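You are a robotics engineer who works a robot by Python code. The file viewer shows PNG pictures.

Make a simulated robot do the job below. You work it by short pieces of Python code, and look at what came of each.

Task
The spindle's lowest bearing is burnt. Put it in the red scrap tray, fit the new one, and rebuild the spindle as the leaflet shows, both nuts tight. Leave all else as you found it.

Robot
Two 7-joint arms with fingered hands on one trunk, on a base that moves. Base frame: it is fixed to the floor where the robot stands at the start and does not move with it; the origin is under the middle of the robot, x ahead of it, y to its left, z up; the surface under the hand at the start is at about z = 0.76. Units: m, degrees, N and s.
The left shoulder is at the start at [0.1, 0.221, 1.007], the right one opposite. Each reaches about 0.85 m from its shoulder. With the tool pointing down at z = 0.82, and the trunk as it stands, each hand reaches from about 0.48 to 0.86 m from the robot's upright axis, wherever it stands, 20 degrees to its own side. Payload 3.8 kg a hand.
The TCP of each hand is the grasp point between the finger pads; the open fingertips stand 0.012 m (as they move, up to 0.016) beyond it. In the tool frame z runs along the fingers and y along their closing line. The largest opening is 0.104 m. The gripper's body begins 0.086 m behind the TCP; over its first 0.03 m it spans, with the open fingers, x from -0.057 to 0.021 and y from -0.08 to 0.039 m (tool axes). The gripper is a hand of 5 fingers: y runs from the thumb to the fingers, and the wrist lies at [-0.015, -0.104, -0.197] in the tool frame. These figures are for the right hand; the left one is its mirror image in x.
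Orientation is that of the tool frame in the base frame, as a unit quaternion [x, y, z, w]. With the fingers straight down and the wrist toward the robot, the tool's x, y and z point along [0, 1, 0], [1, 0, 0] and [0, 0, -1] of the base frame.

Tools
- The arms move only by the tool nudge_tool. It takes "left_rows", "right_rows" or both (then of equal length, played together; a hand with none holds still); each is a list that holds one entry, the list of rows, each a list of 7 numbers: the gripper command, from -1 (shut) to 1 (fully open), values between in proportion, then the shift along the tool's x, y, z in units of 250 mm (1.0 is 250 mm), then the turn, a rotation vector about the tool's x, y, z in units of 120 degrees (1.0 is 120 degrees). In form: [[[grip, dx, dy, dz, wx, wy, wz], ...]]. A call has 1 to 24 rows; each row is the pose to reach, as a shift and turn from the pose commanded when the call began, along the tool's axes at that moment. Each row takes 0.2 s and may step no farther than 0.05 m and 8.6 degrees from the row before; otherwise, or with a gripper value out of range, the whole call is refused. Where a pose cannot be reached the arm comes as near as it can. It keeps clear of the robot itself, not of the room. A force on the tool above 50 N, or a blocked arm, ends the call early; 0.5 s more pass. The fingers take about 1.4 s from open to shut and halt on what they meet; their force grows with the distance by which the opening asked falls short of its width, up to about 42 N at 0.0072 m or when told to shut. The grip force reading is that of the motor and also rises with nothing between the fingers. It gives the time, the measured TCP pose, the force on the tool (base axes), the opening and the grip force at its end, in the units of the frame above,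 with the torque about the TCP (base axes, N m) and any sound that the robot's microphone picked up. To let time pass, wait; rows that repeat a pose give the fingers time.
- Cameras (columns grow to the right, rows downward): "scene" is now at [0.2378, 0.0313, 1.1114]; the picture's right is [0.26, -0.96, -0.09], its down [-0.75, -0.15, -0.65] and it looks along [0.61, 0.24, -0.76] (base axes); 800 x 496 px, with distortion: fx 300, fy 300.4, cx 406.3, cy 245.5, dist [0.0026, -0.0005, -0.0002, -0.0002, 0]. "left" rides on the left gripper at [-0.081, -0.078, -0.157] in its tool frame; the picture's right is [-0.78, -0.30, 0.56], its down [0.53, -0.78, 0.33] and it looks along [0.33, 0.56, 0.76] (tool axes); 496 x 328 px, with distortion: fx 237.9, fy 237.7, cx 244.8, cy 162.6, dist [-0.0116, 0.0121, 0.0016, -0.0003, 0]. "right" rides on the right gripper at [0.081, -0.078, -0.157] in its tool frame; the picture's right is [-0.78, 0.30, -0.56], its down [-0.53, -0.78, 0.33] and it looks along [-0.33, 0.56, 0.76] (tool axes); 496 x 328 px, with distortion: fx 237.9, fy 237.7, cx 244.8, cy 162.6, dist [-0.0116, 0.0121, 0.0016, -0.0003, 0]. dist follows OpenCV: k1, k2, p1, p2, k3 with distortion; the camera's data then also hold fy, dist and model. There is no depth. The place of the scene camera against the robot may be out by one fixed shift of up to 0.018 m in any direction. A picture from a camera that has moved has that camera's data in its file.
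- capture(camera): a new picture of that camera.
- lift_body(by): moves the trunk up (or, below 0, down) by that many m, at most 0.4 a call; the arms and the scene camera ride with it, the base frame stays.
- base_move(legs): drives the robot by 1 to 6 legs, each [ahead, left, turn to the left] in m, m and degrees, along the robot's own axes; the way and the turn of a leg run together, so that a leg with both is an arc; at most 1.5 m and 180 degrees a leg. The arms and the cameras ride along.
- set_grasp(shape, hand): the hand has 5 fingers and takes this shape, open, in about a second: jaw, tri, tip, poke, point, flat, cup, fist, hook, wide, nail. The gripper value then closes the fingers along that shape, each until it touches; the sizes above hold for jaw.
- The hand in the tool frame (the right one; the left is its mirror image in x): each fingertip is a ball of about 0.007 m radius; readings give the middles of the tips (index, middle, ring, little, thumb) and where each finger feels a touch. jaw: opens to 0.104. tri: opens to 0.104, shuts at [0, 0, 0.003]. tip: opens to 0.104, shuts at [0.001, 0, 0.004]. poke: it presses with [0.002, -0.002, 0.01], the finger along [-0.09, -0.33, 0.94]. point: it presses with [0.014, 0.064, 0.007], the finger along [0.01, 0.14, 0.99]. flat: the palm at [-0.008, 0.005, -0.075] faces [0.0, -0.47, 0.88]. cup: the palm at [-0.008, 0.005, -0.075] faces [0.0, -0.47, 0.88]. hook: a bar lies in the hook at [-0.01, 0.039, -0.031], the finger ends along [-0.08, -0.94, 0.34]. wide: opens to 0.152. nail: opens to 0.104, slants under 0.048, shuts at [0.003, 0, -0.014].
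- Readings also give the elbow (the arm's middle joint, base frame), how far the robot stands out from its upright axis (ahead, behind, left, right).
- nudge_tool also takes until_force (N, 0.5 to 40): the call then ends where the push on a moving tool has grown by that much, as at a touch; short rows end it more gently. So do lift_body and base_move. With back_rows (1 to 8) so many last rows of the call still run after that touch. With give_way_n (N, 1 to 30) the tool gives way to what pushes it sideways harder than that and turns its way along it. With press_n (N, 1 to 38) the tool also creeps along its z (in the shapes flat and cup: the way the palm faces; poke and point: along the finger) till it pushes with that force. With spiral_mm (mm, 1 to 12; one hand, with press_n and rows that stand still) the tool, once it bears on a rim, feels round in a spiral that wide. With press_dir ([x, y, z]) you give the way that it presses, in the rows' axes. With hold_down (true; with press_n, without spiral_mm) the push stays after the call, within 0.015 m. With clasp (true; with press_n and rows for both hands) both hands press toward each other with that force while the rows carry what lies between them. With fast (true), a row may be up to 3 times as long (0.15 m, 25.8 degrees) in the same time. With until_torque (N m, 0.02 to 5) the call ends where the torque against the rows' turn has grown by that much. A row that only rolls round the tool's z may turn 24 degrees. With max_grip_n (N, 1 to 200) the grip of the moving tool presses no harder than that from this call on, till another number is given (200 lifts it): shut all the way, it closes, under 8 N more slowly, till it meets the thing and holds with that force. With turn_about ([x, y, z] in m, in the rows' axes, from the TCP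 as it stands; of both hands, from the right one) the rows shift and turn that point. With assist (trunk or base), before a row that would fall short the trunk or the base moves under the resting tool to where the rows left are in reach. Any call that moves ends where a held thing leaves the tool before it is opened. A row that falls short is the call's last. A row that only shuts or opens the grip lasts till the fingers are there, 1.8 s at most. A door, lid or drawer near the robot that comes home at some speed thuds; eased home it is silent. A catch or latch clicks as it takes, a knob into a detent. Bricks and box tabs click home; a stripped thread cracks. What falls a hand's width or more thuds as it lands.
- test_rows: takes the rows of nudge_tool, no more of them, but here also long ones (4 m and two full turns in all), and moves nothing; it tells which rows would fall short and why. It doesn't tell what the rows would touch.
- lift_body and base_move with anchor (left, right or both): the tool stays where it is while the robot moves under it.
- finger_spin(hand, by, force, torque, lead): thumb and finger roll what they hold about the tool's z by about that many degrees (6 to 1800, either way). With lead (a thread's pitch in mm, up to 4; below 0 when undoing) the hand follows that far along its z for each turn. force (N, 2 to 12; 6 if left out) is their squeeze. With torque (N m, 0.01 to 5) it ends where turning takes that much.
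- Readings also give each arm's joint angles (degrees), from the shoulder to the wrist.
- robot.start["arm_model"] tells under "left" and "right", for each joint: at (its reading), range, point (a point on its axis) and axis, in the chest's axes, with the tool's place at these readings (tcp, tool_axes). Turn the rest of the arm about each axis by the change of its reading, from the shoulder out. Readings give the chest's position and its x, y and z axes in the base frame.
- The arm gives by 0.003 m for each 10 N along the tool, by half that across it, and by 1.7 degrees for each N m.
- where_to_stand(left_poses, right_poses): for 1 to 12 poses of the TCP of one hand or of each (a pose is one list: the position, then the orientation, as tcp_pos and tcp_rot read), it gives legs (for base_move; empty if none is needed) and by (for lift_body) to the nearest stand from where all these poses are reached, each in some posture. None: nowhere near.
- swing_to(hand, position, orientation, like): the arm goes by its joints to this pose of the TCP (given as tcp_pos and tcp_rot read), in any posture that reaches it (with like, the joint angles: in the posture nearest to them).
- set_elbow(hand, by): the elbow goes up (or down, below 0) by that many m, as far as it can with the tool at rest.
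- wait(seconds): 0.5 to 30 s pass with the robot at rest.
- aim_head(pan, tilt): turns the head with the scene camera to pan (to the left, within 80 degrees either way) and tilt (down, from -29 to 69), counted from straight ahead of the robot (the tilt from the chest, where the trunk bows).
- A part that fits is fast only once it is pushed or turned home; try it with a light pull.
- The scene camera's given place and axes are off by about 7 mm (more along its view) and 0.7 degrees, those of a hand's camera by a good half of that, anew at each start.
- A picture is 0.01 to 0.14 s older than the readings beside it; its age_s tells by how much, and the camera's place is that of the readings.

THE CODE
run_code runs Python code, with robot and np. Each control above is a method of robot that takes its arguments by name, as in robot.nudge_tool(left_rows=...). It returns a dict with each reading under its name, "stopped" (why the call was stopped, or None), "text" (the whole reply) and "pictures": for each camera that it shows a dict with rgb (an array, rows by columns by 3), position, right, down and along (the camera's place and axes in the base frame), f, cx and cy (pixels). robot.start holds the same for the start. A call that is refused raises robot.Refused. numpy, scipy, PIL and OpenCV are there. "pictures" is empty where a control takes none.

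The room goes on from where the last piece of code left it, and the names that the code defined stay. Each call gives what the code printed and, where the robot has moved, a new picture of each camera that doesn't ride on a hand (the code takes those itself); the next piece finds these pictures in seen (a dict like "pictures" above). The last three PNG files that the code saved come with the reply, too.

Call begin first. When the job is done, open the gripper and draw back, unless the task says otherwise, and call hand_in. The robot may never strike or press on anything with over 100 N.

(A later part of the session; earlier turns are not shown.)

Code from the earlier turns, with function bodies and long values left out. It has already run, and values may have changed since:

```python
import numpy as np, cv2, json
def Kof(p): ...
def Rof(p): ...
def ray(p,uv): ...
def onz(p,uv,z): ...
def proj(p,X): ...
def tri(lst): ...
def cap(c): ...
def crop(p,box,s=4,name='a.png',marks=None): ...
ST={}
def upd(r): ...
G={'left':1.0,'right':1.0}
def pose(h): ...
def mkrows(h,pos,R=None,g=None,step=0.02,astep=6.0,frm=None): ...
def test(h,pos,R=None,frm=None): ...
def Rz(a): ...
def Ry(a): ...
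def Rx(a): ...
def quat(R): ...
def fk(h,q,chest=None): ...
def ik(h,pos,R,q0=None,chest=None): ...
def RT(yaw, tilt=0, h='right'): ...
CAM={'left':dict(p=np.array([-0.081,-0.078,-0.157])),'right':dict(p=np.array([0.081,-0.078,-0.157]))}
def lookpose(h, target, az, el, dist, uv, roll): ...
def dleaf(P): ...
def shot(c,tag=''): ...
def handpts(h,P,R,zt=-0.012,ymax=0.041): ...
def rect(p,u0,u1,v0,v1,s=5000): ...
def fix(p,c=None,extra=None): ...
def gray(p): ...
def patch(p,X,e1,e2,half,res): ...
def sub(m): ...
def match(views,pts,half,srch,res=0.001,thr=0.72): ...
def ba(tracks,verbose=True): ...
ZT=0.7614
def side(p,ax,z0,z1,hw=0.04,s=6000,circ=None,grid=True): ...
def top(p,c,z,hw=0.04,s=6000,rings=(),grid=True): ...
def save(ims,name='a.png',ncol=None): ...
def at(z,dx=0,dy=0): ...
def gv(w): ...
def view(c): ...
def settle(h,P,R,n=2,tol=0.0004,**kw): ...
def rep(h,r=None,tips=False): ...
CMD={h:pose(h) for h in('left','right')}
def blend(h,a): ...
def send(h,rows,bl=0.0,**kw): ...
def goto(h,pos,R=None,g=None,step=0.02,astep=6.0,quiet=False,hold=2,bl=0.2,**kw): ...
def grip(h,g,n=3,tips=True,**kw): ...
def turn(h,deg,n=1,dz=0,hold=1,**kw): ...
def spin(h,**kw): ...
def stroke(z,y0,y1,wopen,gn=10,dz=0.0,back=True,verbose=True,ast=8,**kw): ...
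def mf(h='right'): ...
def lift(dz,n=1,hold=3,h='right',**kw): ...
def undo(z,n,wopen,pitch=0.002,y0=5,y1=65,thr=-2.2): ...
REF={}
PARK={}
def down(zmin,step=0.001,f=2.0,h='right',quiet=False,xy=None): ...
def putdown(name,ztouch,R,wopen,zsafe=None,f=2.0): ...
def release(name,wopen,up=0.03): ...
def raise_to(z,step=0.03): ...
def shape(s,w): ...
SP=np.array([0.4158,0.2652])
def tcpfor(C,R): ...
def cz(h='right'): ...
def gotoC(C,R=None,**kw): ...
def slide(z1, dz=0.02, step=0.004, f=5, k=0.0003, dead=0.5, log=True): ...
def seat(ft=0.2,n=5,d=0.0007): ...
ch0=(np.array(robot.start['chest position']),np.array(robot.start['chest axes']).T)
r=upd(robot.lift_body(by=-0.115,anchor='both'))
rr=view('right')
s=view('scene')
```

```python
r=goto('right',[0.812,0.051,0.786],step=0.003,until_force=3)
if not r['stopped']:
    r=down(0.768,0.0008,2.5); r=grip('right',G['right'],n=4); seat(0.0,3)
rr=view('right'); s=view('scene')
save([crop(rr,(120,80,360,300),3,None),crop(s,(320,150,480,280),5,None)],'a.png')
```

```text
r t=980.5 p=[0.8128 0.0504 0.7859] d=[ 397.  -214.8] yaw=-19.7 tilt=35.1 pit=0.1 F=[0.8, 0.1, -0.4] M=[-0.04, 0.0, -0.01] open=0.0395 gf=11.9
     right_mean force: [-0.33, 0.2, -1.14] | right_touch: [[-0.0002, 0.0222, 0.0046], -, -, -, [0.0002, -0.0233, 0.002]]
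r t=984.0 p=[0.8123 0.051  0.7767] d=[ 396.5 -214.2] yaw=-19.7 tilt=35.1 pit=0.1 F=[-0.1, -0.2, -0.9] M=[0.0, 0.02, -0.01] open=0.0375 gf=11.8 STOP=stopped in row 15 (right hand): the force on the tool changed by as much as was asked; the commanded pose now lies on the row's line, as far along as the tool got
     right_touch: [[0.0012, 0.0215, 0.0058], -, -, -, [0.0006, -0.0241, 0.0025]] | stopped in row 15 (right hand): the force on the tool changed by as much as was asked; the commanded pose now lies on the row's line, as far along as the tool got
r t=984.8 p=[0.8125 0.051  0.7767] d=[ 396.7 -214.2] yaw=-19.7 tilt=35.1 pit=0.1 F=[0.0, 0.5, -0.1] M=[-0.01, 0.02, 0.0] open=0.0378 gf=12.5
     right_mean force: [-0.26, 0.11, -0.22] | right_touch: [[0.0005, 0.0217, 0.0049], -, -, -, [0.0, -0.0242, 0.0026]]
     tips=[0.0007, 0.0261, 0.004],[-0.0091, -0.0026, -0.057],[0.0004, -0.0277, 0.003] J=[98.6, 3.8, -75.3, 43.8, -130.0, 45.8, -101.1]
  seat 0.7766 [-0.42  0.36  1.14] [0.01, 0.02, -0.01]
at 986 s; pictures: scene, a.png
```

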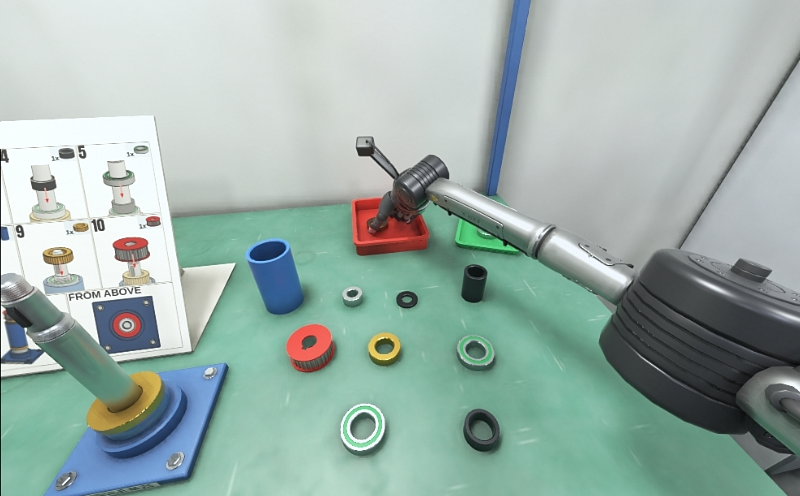

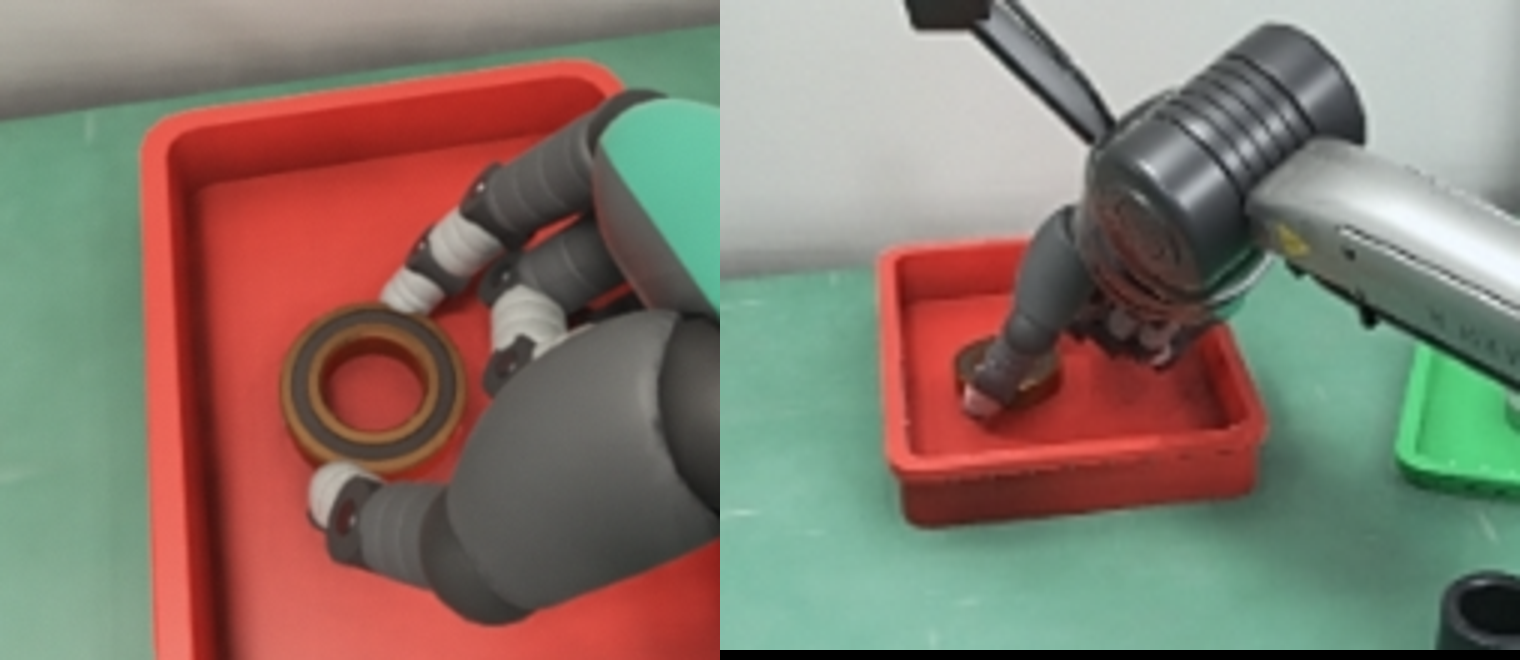

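```python
PARK['burnt']={}
release('burnt',0.056,up=0.06)
raise_to(0.87,0.015)
RG=RT(-20,32)
goto('right',[0.79,-0.172,0.87],RG,step=0.02,g=gv(0.062))
ra=view('right')
goto('right',[0.79,-0.172,0.82],RG,step=0.01)
rr=view('right')
save([top(ra,(0.79,-0.172),0.7775,0.09,4000,rings=(0.0235,)),top(rr,(0.79,-0.172),0.7775,0.09,4000,rings=(0.0235,))],'a.png')
```

```text
r t=987.6 p=[0.8123 0.0512 0.7755] d=[ 396.5 -214. ] yaw=-19.9 tilt=34.9 pit=0.1 F=[0.3, -0.4, 2.5] M=[-0.01, -0.04, 0.0] open=0.0459 gf=7.1
     right_mean force: [0.07, 0.19, 2.54] | right_touch: [[-0.0009, 0.0251, 0.0067], -, -, -, [0.0003, -0.0221, 0.0033]]
r t=988.9 p=[0.8135 0.0509 0.7913] d=[ 397.7 -214.3] yaw=-19.6 tilt=35.1 pit=0.1 F=[0.5, 0.5, 0.2] M=[-0.04, -0.04, 0.0] open=0.0539 gf=0.1 STOP=stopped in row 5 (right hand): the held thing left the tool; the commanded pose is now the measured one
     stopped in row 5 (right hand): the held thing left the tool; the commanded pose is now the measured one
r t=993.8 p=[ 0.7896 -0.1711  0.8717] d=[ 373.8 -436.3] yaw=-19.9 tilt=32.0 pit=-0.2 F=[-0.2, -0.2, -0.9] M=[0.01, 0.0, -0.03] open=0.0609 gf=0.1
     right_mean force: [-0.56, 0.13, -0.04]
r t=995.4 p=[ 0.7891 -0.1707  0.8191] d=[ 373.3 -435.9] yaw=-20.0 tilt=31.9 pit=-0.3 F=[-0.1, -1.6, 0.3] M=[-0.01, -0.01, 0.01] open=0.0609 gf=0.1
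     right_mean force: [0.39, 0.15, -0.24]
at 995 s; pictures: scene, a.png
```

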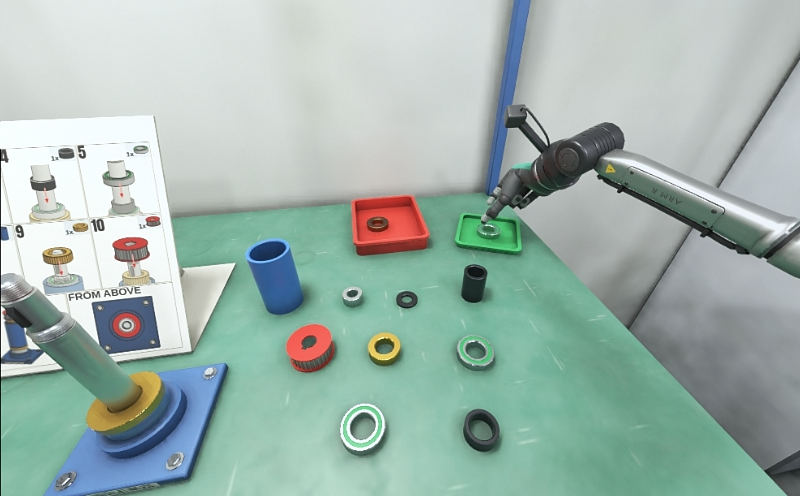

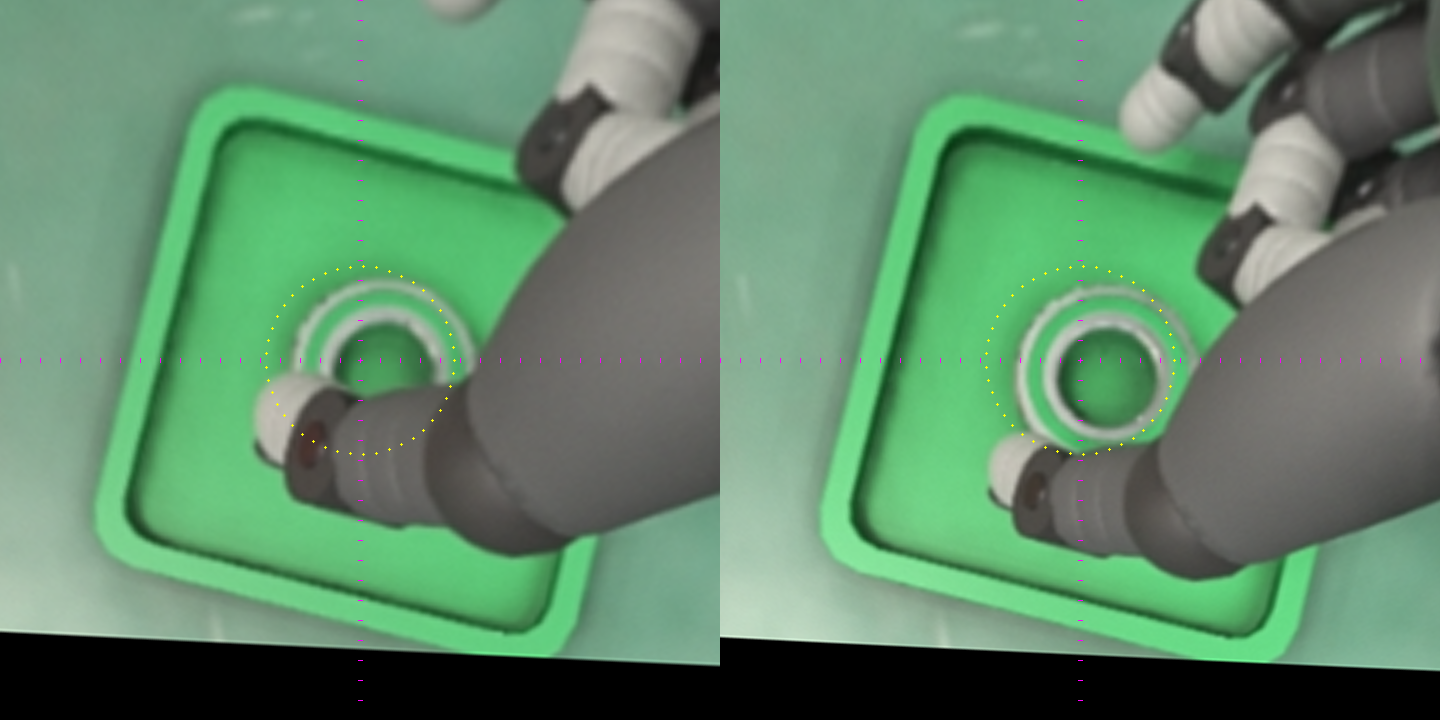

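```python
NB=np.array([0.7857,-0.179])
gotoC([*NB,0.79],RG,step=0.006,g=gv(0.058))
ra=view('right')
r=gotoC([*NB,0.7775],RG,step=0.002,until_force=3,bl=0)
rr=view('right'); s=view('scene')
save([top(ra,NB,0.7765,0.06,5000,rings=(0.0235,)),top(rr,NB,0.7765,0.06,5000,rings=(0.0235,)),crop(s,(440,170,560,270),5,None)],'a.png')
```

```text
r t=996.9 p=[ 0.7838 -0.1806  0.7922] d=[ 368.  -445.8] yaw=-20.1 tilt=32.1 pit=-0.1 F=[-0.2, 0.3, -0.1] M=[-0.02, -0.01, -0.02] open=0.0567 gf=0.0
     right_mean force: [-0.26, -0.24, -0.28]
r t=998.9 p=[ 0.7858 -0.1806  0.7809] d=[ 370.  -445.8] yaw=-20.0 tilt=32.0 pit=-0.2 F=[-0.6, 0.0, 0.7] M=[-0.02, 0.01, 0.0] open=0.0568 gf=0.0
     right_mean force: [0.51, 0.06, -0.19]
at 999 s; pictures: scene, a.png
```

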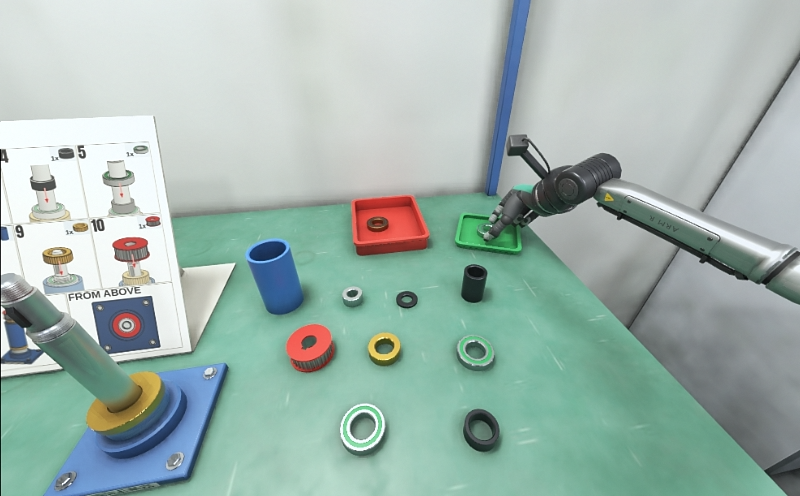

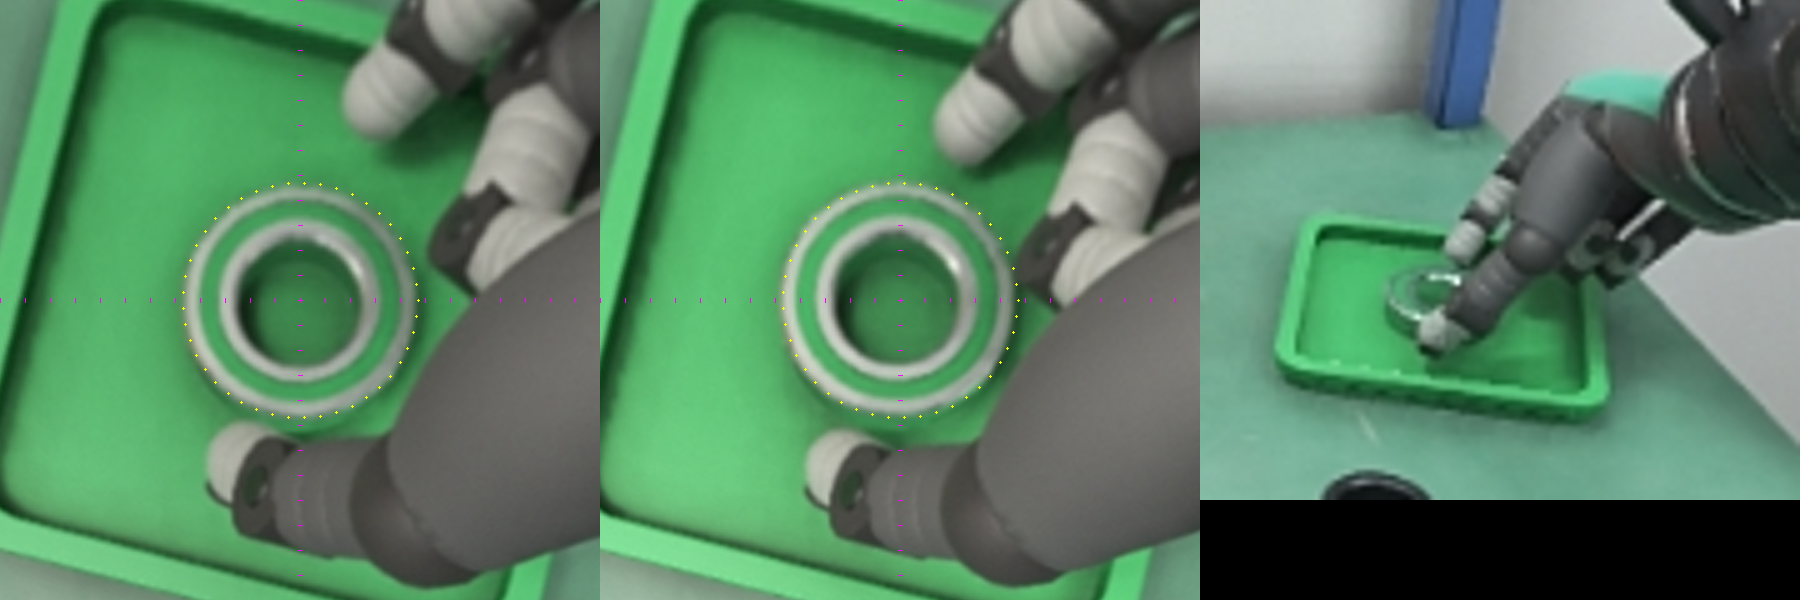

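```python
def toolview(p,tilt):
    R=RT(0,tilt); P=-R@np.array([0,0,0.0035]); q=dict(p); q['cam']='right'
    q['position']=P+R@CAM['right']['p']; q['right'],q['down'],q['along']=(R@CAM['right']['R']).T
    return fix(q)
def inhand(p,tilt,h,r,hw=0.04,s=6000): return top(toolview(p,tilt),(0,0),h,hw,s,rings=(r,))
r=down(0.772,0.0008,2.5); r=grip('right',G['right'],n=4)
z=CMD['right'][0][2]
r=lift(0.001 if mf()[2]>0.3 else 0.0005); rep('right',r)
grip('right',-1,max_grip_n=12,n=4)
r=lift(0.012,n=4,until_force=5); rep('right',r,True)
rr=view('right')
save([inhand(rr,32,0.004,0.0235),inhand(REF['b1'],35,0.005,0.0235),inhand(REF['b2'],35,0.003,0.0235)],'a.png')
```

```text
r t=1001.3 p=[ 0.785  -0.1798  0.7764] d=[ 369.2 -445. ] yaw=-20.0 tilt=32.0 pit=-0.2 F=[-0.1, 0.2, 2.7] M=[0.01, -0.02, 0.0] open=0.0568 gf=0.1 STOP=stopped in row 9 (right hand): the force on the tool changed by as much as was asked; the commanded pose now lies on the row's line, as far along as the tool got
     right_touch: [[-0.0054, 0.0378, 0.0108], -, -, -, [-0.0044, -0.0405, 0.0115]] | stopped in row 9 (right hand): the force on the tool changed by as much as was asked; the commanded pose now lies on the row's line, as far along as the tool got
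r t=1002.4 p=[ 0.785  -0.1797  0.7765] d=[ 369.2 -444.9] yaw=-20.0 tilt=32.0 pit=-0.4 F=[0.1, 0.1, 2.1] M=[0.03, -0.01, -0.03] open=0.058 gf=0.0
     right_mean force: [-0.33, -0.19, 2.19] | right_touch: [[-0.0058, 0.0379, 0.0112], -, -, -, [-0.005, -0.04, 0.0111]]
     tips=[-0.0001, 0.0363, 0.0031],[-0.0087, -0.0042, -0.047],[0.0007, -0.0373, 0.0034] J=[93.5, 39.3, -70.6, 69.9, -117.7, 47.7, -116.3]
r t=1003.3 p=[ 0.7845 -0.1807  0.7762] d=[ 368.7 -445.9] yaw=-20.1 tilt=31.9 pit=-0.3 F=[0.6, -0.4, 0.9] M=[-0.02, -0.01, 0.0] open=0.0577 gf=0.0
     right_mean force: [0.07, -0.04, 0.09]
r t=1005.4 p=[ 0.7844 -0.1806  0.7761] d=[ 368.6 -445.8] yaw=-20.1 tilt=31.9 pit=-0.3 F=[0.1, 0.1, 0.1] M=[0.02, 0.01, -0.01] open=0.0396 gf=11.6
     right_mean force: [0.19, -0.08, 0.13] | right_touch: [[0.0004, 0.0216, 0.0041], -, -, -, [-0.0006, -0.0242, 0.0027]]
     tips=[0.0004, 0.0265, 0.0035],[-0.0089, -0.0034, -0.0566],[-0.0002, -0.029, 0.003] J=[93.5, 39.5, -70.6, 70.4, -118.0, 47.7, -116.0]
r t=1007.0 p=[ 0.7845 -0.1804  0.7886] d=[ 368.7 -445.6] yaw=-20.1 tilt=31.9 pit=-0.3 F=[-0.3, 0.0, -0.9] M=[0.0, -0.01, 0.0] open=0.0396 gf=12.6
     right_mean force: [-0.04, 0.03, -0.71] | right_touch: [[0.0004, 0.0211, 0.0038], -, -, -, [-0.0002, -0.0244, 0.0029]]
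     tips=[0.0, 0.0261, 0.0033],[-0.009, -0.0029, -0.0577],[-0.0002, -0.029, 0.003] J=[94.5, 39.6, -70.3, 70.6, -117.4, 49.1, -116.2]
at 1007 s; pictures: scene, a.png
```

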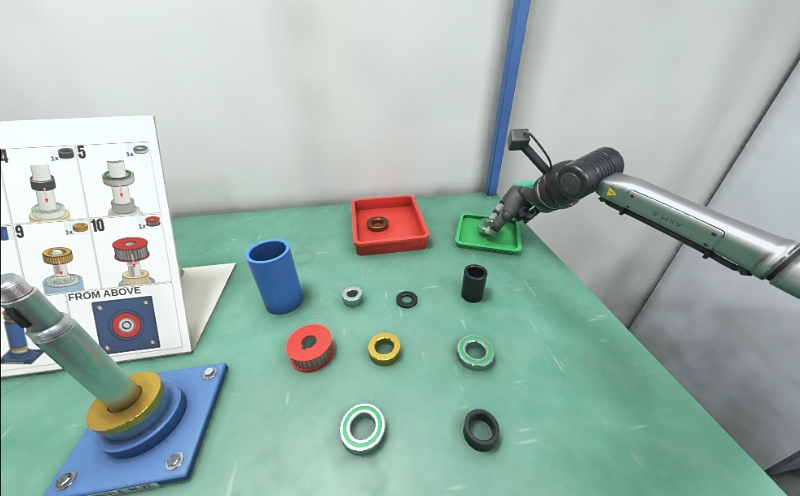

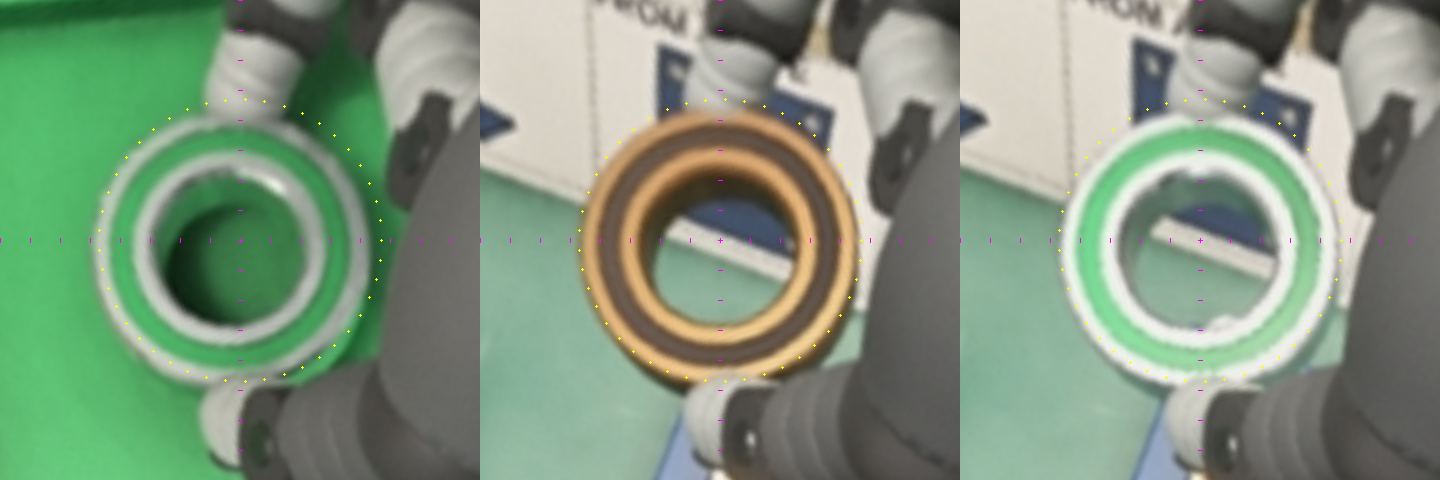

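```python
raise_to(0.90,0.012)
goto('right',[0.60,0.0,0.96],RT(-10,32),step=0.02)
r=upd(robot.lift_body(by=0.115,anchor='both')); print(r['stopped'],ST['chest position']); rep('right',r); rep('left')
blend('right',1.0); blend('left',1.0)
upd(robot.aim_head(pan=25,tilt=35))
R32=RT(30,32)
def off(yaw,fy,lx):
    # in-hand offset (along closing line, toward the index side) in base xy
    a=np.radians(yaw); return np.array([fy*np.cos(a)-lx*np.sin(a),fy*np.sin(a)+lx*np.cos(a),0])
o=off(30,0,0.0016)
goto('right',[0.50,0.12,1.02],RT(15,32),step=0.02,quiet=True,hold=0,bl=0)
gotoC(at(1.02)-o,R32,step=0.02)
gotoC(at(0.988)-o,R32,step=0.008)
l=view('left'); rr=view('right')
save([side(l,SP,0.94,1.01,0.04,6000),top(rr,SP,0.992,0.04,6000,rings=(0.0235,)),top(rr,SP,0.972,0.04,6000,rings=(0.006,)),inhand(rr,32,0.004,0.0235)],'a.png')
```

```text
r t=1012.9 p=[0.6011 0.0009 0.9589] d=[ 185.3 -264.3] yaw=-10.0 tilt=31.8 pit=0.4 F=[0.7, 0.2, -0.2] M=[0.02, 0.0, -0.03] open=0.0396 gf=12.2
     right_mean force: [0.13, -0.14, -0.9] | right_touch: [[-0.0001, 0.0221, 0.0036], -, -, -, [0.0012, -0.0241, 0.0034]]
None [0.019, -0.0006, 1.1281]
r t=1015.3 p=[ 0.6001 -0.0009  0.9587] d=[ 184.3 -266.1] yaw=-10.0 tilt=31.6 pit=0.5 F=[-0.2, 1.1, -1.9] M=[-0.03, -0.03, -0.01] open=0.0397 gf=12.1
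     right_touch: [[0.0, 0.0221, 0.0034], -, -, -, [0.0, -0.0235, 0.0027]]
l t=1015.3 p=[0.4039 0.4063 0.9349] d=[-11.9 141.1] yaw=4.9 tilt=-30.1 pit=41.4 F=[0.4, -0.1, -0.3] M=[-0.03, 0.0, 0.01] open=0.0 gf=0.0
r t=1021.2 p=[0.4201 0.263  1.0237] d=[ 4.3 -2.2] yaw=29.7 tilt=32.3 pit=0.1 F=[0.0, -0.1, -0.9] M=[0.0, -0.04, 0.02] open=0.0387 gf=11.6
     right_mean force: [0.09, 0.3, -1.43] | right_touch: [[0.0001, 0.0218, 0.0042], -, -, -, [-0.0006, -0.0239, 0.0041]]
r t=1022.7 p=[0.4174 0.2634 0.9916] d=[ 1.6 -1.8] yaw=29.7 tilt=32.3 pit=0.1 F=[-0.7, -0.8, -0.3] M=[0.0, 0.01, 0.01] open=0.0391 gf=12.7
     right_mean force: [0.05, 0.0, -0.97] | right_touch: [[0.0001, 0.0224, 0.0044], -, -, -, [0.0024, -0.0238, 0.0035]]
at 1023 s; pictures: scene, a.png
```

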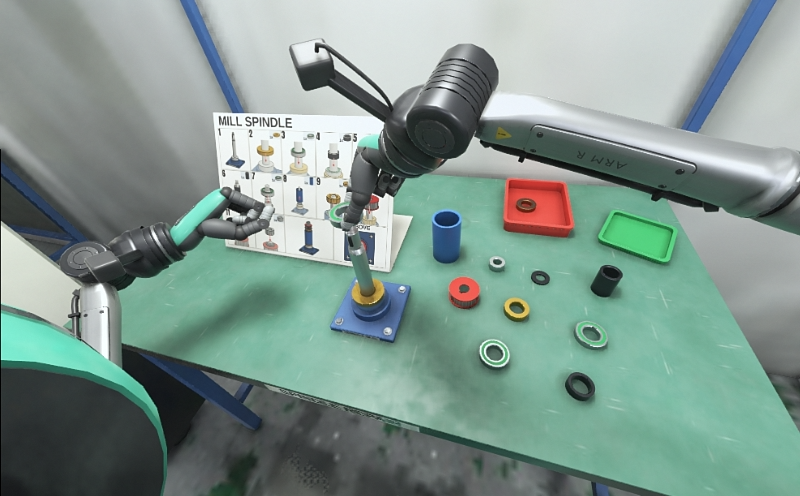

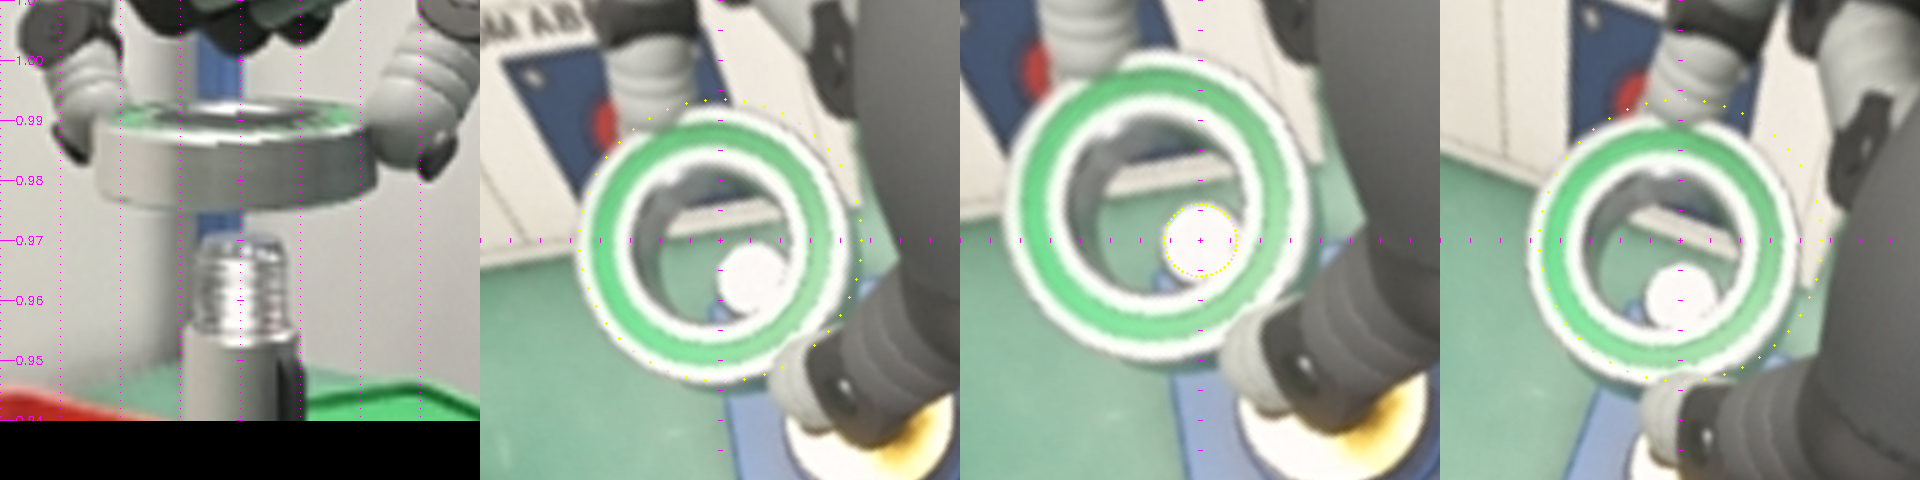

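```python
P=CMD['right'][0]+[0.0003,-0.0018,-0.014]
r=goto('right',P,step=0.004,until_force=3,bl=0)
l=view('left'); rr=view('right')
save([side(l,SP,0.94,1.01,0.04,6000),top(rr,SP,0.9765,0.04,6000,rings=(0.0235,)),top(rr,SP,0.972,0.04,6000,rings=(0.006,)),inhand(rr,32,0.004,0.0235)],'a.png')
```

```text
r t=1024.1 p=[0.419  0.2627 0.9785] d=[ 3.2 -2.5] yaw=29.7 tilt=32.3 pit=0.1 F=[0.1, 0.2, -1.0] M=[0.04, 0.0, 0.03] open=0.0391 gf=11.7
     right_mean force: [-0.77, 0.13, -1.02] | right_touch: [[0.001, 0.0224, 0.0044], -, -, -, [0.0013, -0.0249, 0.0038]]
at 1024 s; pictures: scene, a.png
```

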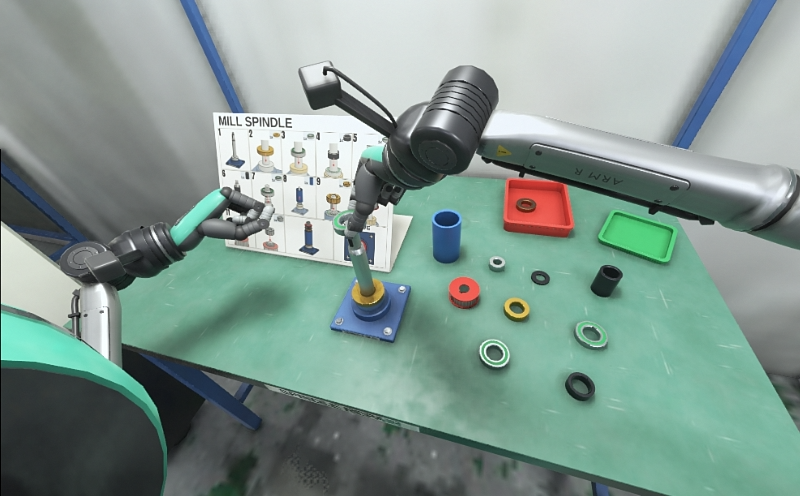

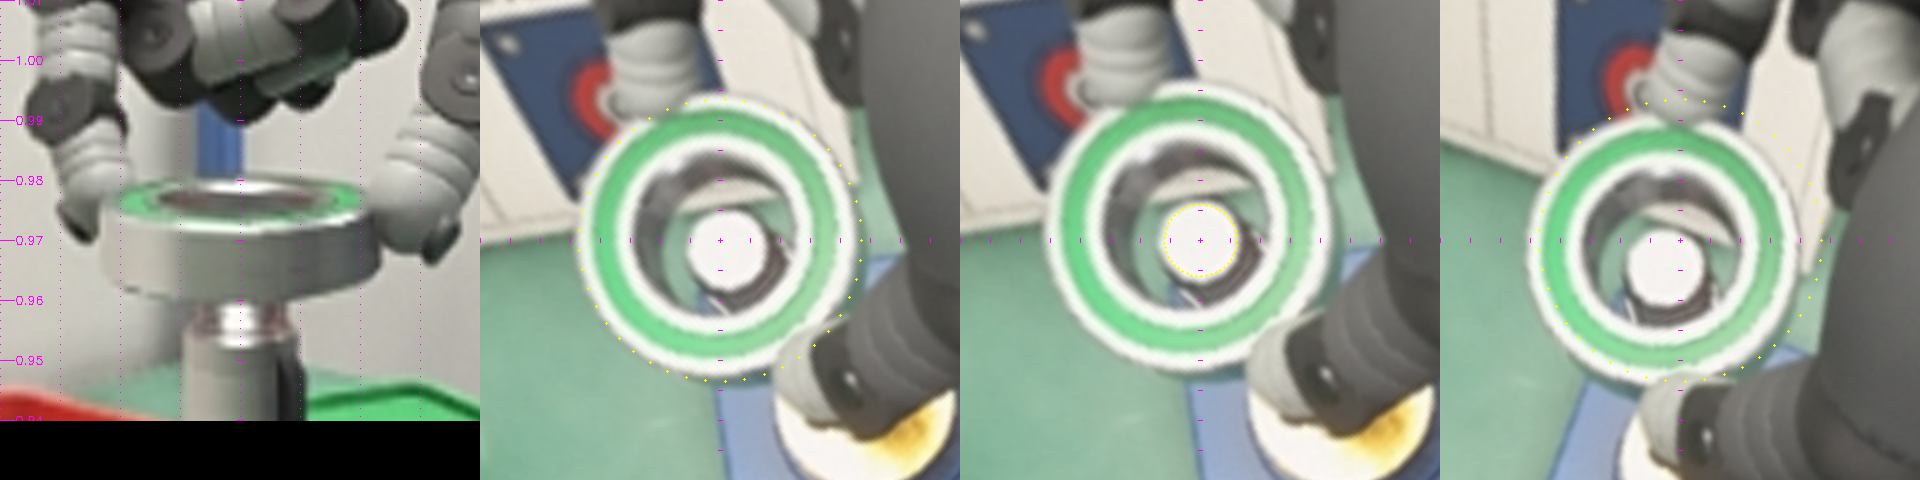

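```python
goto('right',CMD['right'][0]+[-0.0007,0,-0.002],bl=0,hold=0,quiet=True)
r=slide(0.935,dz=0.021,step=0.003,f=3)
if r is None: r=slide(0.90,dz=0.018,step=0.002,f=3)
l=view('left'); rr=view('right')
save([side(l,SP,0.86,0.98,0.04,5000),inhand(rr,32,0.004,0.0235)],'a.png')
```

```text
z 0.9541 cmd d [ 0.4 -2.9] meas [1.6 1.1 0.7] F [ 0.07 -0.1  -0.97] [0.0, 0.03, 0.0] 0.0384
  z 0.935 cmd d [ 0.4 -2.9] meas [-0.3  1.2  2.1] F [ 0.35  0.17 -1.53] [0.0, 0.02, 0.01] 0.039
  z 0.917 cmd d [ 0.4 -2.9] meas [0.8 1.9 0.7] F [-0.78 -0.89 -0.47] [0.01, 0.01, 0.04] 0.0387
  z 0.9 cmd d [ 0.1 -3.2] meas [1.4 0.7 2.5] F [-0.14 -0.09 -1.48] [0.0, 0.02, 0.01] 0.0391
at 1035 s; pictures: scene, a.png
```

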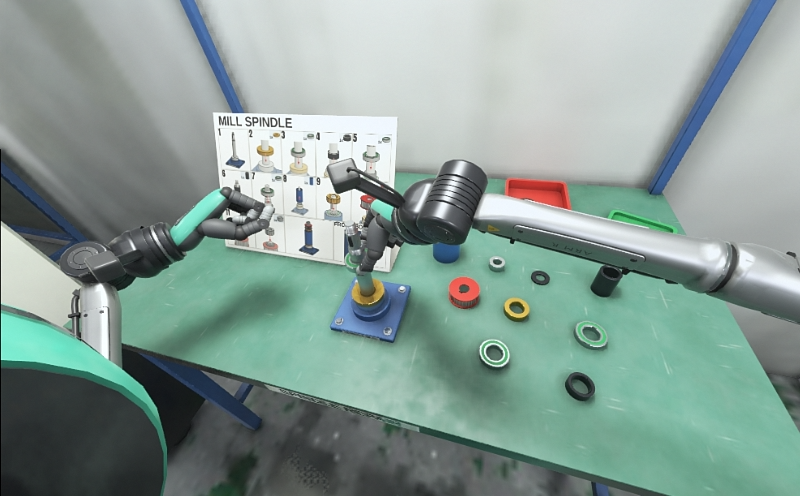

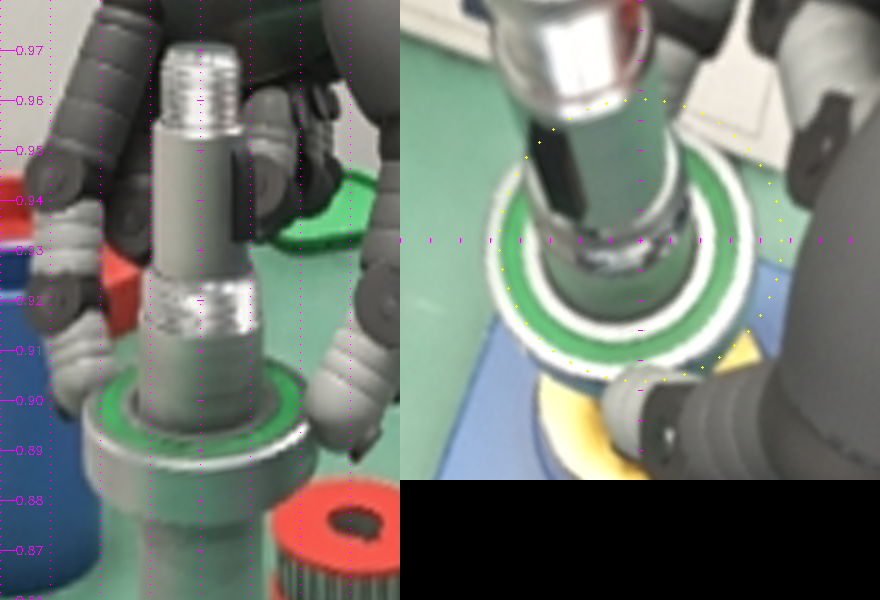

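```python
def letgo(w):
    for k in range(3):
        r=send('right',[[gv(w),0,0,0,0,0,0]]*3)
        if ST['right_opening']>w-0.004 and ST['right_grasp_force']<1.5: break
        lift(0.0007,hold=1)
    rep('right',r)
r=slide(0.834,dz=0.033,step=0.004,f=3)
r=down(0.820,0.0008,3); r=grip('right',G['right'],n=4); seat(0.3,3)
l0=view('left')
letgo(0.062)
l=view('left'); rr=view('right')
circ=[(0.0235,0.8285),(0.0235,0.8165)]
save([side(l0,SP,0.78,0.87,0.04,6000,circ=circ),side(l,SP,0.78,0.87,0.04,6000,circ=circ),inhand(rr,32,0.004,0.0235)],'a.png')
```

```text
z 0.867 cmd d [ 0.1 -3.2] meas [0.7 1.6 0.8] F [ 0.26 -0.85 -1.27] [0.01, 0.03, -0.03] 0.0395
  z 0.834 cmd d [ 0.2 -3.5] meas [ 1.4  1.  -0.6] F [ 0.6   0.16 -0.92] [0.02, 0.01, -0.01] 0.0388
r t=1042.6 p=[0.418  0.2605 0.8295] d=[ 2.2 -4.7] yaw=29.7 tilt=32.3 pit=0.1 F=[0.5, 1.2, 0.2] M=[-0.02, 0.01, -0.01] open=0.0388 gf=12.1 STOP=stopped in row 10 (right hand): the force on the tool changed by as much as was asked; the commanded pose now lies on the row's line, as far along as the tool got
     right_touch: [[-0.0002, 0.0218, 0.0043], -, -, -, [0.0004, -0.0226, 0.0039]] | stopped in row 10 (right hand): the force on the tool changed by as much as was asked; the commanded pose now lies on the row's line, as far along as the tool got
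r t=1043.5 p=[0.418  0.2606 0.8296] d=[ 2.2 -4.6] yaw=29.7 tilt=32.3 pit=0.1 F=[-0.9, 0.7, -0.3] M=[0.01, -0.02, 0.01] open=0.0388 gf=12.0
     right_mean force: [0.32, -0.38, -0.6] | right_touch: [[0.0006, 0.0218, 0.0036], -, -, -, [0.0008, -0.0232, 0.0036]]
     tips=[-0.0004, 0.0258, 0.0043],[-0.009, -0.0029, -0.0577],[-0.0004, -0.028, 0.0031] J=[80.3, 5.0, -92.6, 89.8, -132.3, 42.4, -102.0]
  seat 0.8295 [ 2.15 -0.72  0.33] [0.0, -0.02, -0.01]
r t=1046.4 p=[0.4169 0.2614 0.8277] d=[ 1.1 -3.8] yaw=29.7 tilt=32.3 pit=0.1 F=[-0.4, -0.1, -0.8] M=[-0.03, 0.0, -0.01] open=0.0623 gf=0.1
     right_mean force: [0.65, -0.3, 0.16]
at 1046 s; pictures: scene, a.png
```

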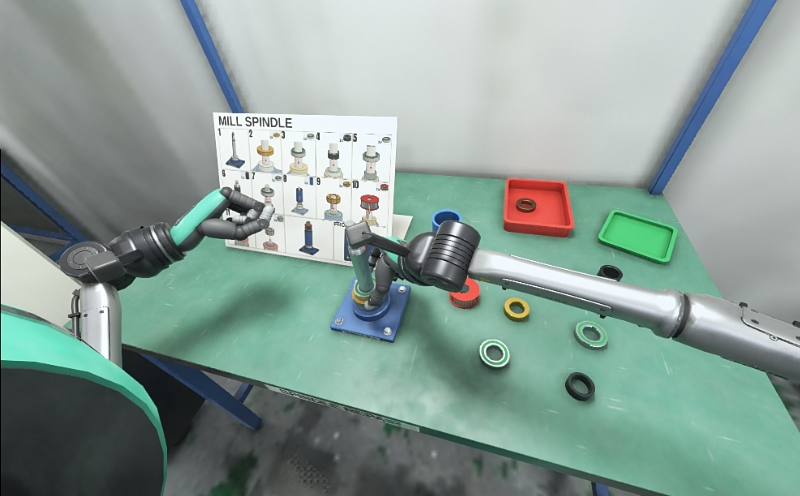

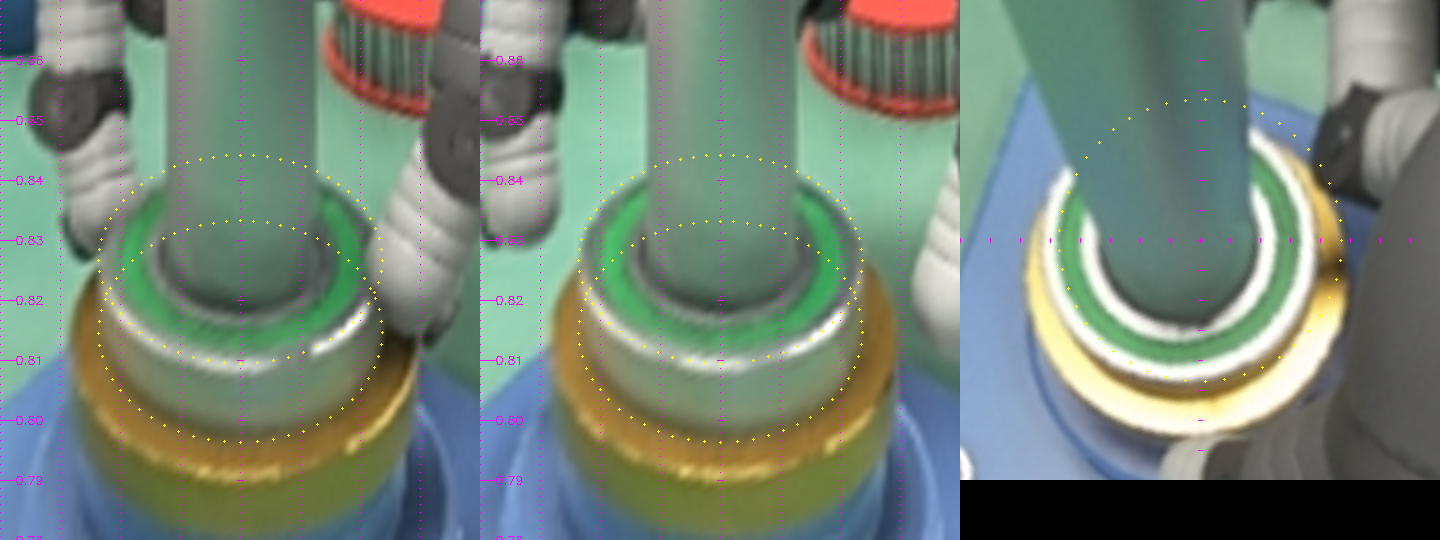

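```python
from scipy.ndimage import map_coordinates,gaussian_filter
def findc(pv,c,z,radii,srch=0.006,s=6000,arc=None):
    hw=max(radii)+srch+0.004
    im=top(pv,c,z,hw,s,grid=False).astype(np.float32); m=hw*s
    im=gaussian_filter(im,(2,2,0)); gy,gx=np.gradient(im,axis=(0,1))
    a=np.radians(np.arange(0,360,4)); ca,sa=np.cos(a),np.sin(a)
    def score(dx,dy):
        t=0
        for r_ in radii:
            X=m+(dx+r_*ca)*s; Y=m+(dy+r_*sa)*s
            g=np.stack([map_coordinates(gx[...,k],[Y,X],order=1)*ca+map_coordinates(gy[...,k],[Y,X],order=1)*sa for k in range(3)])
            t+=np.sqrt(np.linalg.norm(g,axis=0)).mean()
        return t
    best=(0,0)
    for st,n in((0.0006,int(srch/0.0006)),(0.00015,4)):
        cs=[(best[0]+i*st,best[1]+j*st) for i in range(-n,n+1) for j in range(-n,n+1)]
        best=max(cs,key=lambda v:score(*v))
    return np.array([c[0]-best[1],c[1]-best[0]])
def inhandc(p,tilt,h,radii,srch=0.006):
    pv=toolview(p,tilt); c=findc(pv,(0,0),h,radii,srch); im=top(pv,c,h,max(radii)+0.012,6000,rings=radii)
    return c,im
ims=[]
for nm,tl,h,rad in(('short',35,0.0055,(0.017,0.0133)),('b2',35,0.003,(0.023,0.0133)),('long',35,0.009,(0.017,0.0133))):
    c,im=inhandc(REF[nm],tl,h,rad); print('ref',nm,c*1000); ims.append(im)
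goto('right',CMD['right'][0]+[0,0,0.02],step=0.004,until_force=4,quiet=True)
gotoC(at(1.0)-off(30,0,0.002),R32,step=0.012)
raise_to(1.02)
RP=RT(12,35); C=np.array([0.4067,-0.0867,0.772])
goto('right',[0.42,0.05,1.02],RT(20,35),step=0.03,quiet=True,hold=0,bl=0,g=gv(0.052))
gotoC(C+[0,0,0.10],RP,step=0.03)
gotoC(C+[0,0,0.025],RP,step=0.015)
rr=view('right'); c,im=inhandc(rr,35,ZT+0.016-cz()[2],(0.017,0.0133)); print(c*1000); ims.append(im); rep('right',tips=True)
save(ims,'a.png')
```

```text
ref short [-1.5  1.5]
ref b2 [-1.8  0.3]
ref long [-0.75  1.65]
r t=1051.2 p=[0.4158 0.2631 1.0048] d=[ 0.  -2.1] yaw=30.1 tilt=32.0 pit=0.0 F=[-0.1, 0.2, -0.5] M=[-0.05, 0.0, 0.05] open=0.0623 gf=0.0
     right_mean force: [0.06, -0.04, 0.2]
r t=1055.9 p=[ 0.406  -0.0911  0.8752] d=[  -9.8 -356.3] yaw=12.1 tilt=35.1 pit=0.2 F=[-0.8, 0.4, 0.0] M=[0.0, 0.01, 0.03] open=0.0508 gf=0.0
     right_mean force: [-0.02, -0.24, -0.33]
r t=1057.6 p=[ 0.4077 -0.0879  0.7993] d=[  -8.1 -353.1] yaw=12.2 tilt=35.2 pit=0.2 F=[0.0, 0.7, 0.2] M=[-0.03, -0.03, 0.01] open=0.0508 gf=0.0
     right_mean force: [0.53, 0.12, 0.02]
[-4.95 -4.95]
r t=1057.6 p=[ 0.4077 -0.0879  0.7993] d=[  -8.1 -353.1] yaw=12.2 tilt=35.2 pit=0.2 F=[0.0, 0.7, 0.2] M=[-0.03, -0.03, 0.01] open=0.0508 gf=0.0
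     tips=[-0.0002, 0.0332, 0.0036],[-0.0086, -0.0037, -0.0469],[0.0, -0.0335, 0.0031] J=[61.0, 72.4, -82.5, 129.2, -135.7, 27.3, -108.1]
at 1058 s; pictures: scene, a.png
```

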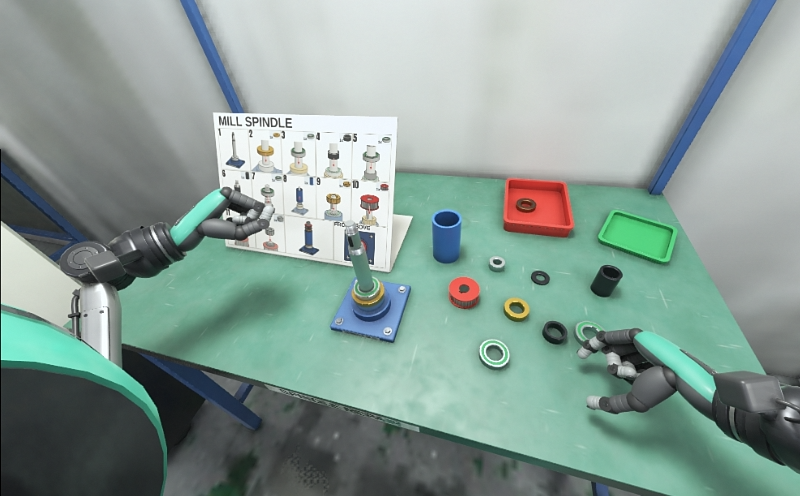

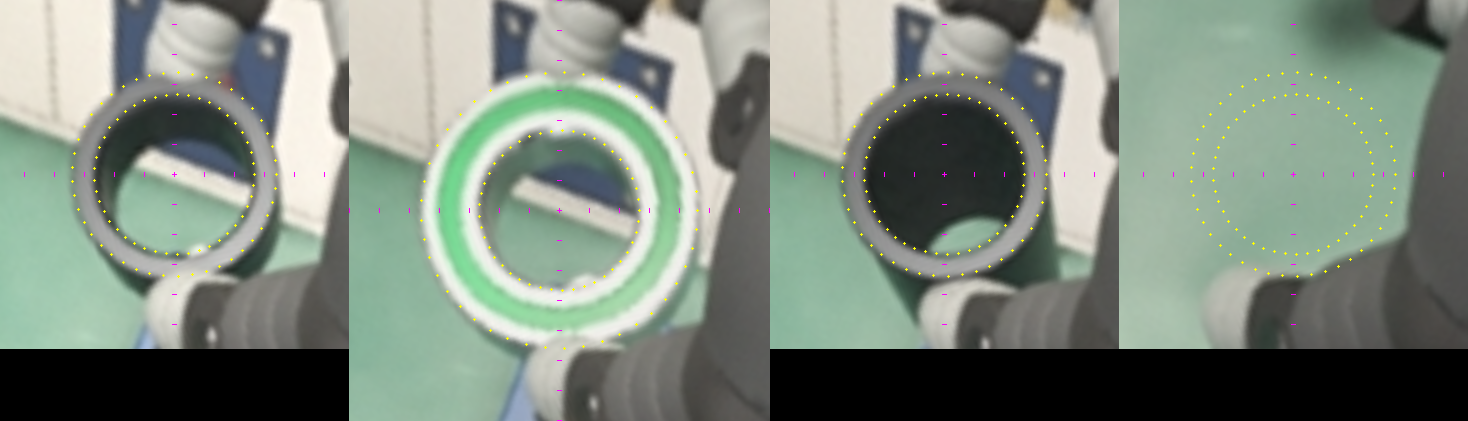

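```python
s=view('scene')
print(onz(s,(555,330),ZT+0.016),onz(s,(494,353),ZT+0.012),onz(s,(590,332),ZT+0.012))
print(ST['text'])
save([crop(s,(440,240,700,440),4,None),crop(rr,(0,0,496,328),2,None)],'a.png')
```

```text
[ 0.4818 -0.0446  0.7774] [0.4076 0.0366 0.7734] [ 0.5013 -0.0962  0.7734]
clock: 1057.6
left_tcp_pos: [0.4034, 0.4073, 0.9374]
left_tcp_rot: [0.685, 0.557, 0.017, 0.47]
left_force: [-0.2, -0.5, -0.3]
left_mean force: [0.14, 0.1, -0.12]
left_moment: [0.02, 0.01, 0.0]
left_opening: 0.0
left_grasp_force: 0.1
left_shape: fist
left_fingertips: [[-0.0046, -0.0051, -0.057], [0.0097, -0.007, -0.0567], [0.0254, -0.01, -0.0618], [0.0368, -0.01, -0.0679], [-0.0204, 0.0174, -0.0186]]
left_joint angles: [-3.7, 14.0, 54.9, 114.6, 100.4, -74.6, -31.6]
left_elbow: [0.0116, 0.3182, 0.8473]
right_tcp_pos: [0.4077, -0.0879, 0.7993]
right_tcp_rot: [0.598, 0.742, 0.191, -0.234]
right_force: [0.0, 0.7, 0.2]
right_mean force: [0.53, 0.12, 0.02]
right_moment: [-0.03, -0.03, 0.01]
right_opening: 0.0508
right_grasp_force: 0.0
right_shape: tip
right_fingertips: [[-0.0002, 0.0332, 0.0036], [-0.0086, -0.0037, -0.0469], [-0.0247, -0.007, -0.0549], [-0.0364, -0.0081, -0.0619], [0.0, -0.0335, 0.0031]]
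right_joint angles: [61.0, 72.4, -82.5, 129.2, -135.7, 27.3, -108.1]
right_elbow: [0.1495, -0.4913, 1.0516]
right joints allow a turn about the tool's z of: [330.0, -10.0]
trunk travel left (down, up): [-0.202, 0.254]
robot x, y, heading: [0.0002, -0.0017, -0.0]
stands out: [0.464, 0.316, 0.596, 0.558]
chest position: [0.019, -0.0006, 1.1281]
chest axes: [[0.9856, 0.0, -0.1693], [0.0, 1.0, 0.0], [0.1693, 0.0, 0.9856]]
head pan, tilt: [25.1, 35.0]
at 1058 s; pictures: none, as the robot has not moved
```

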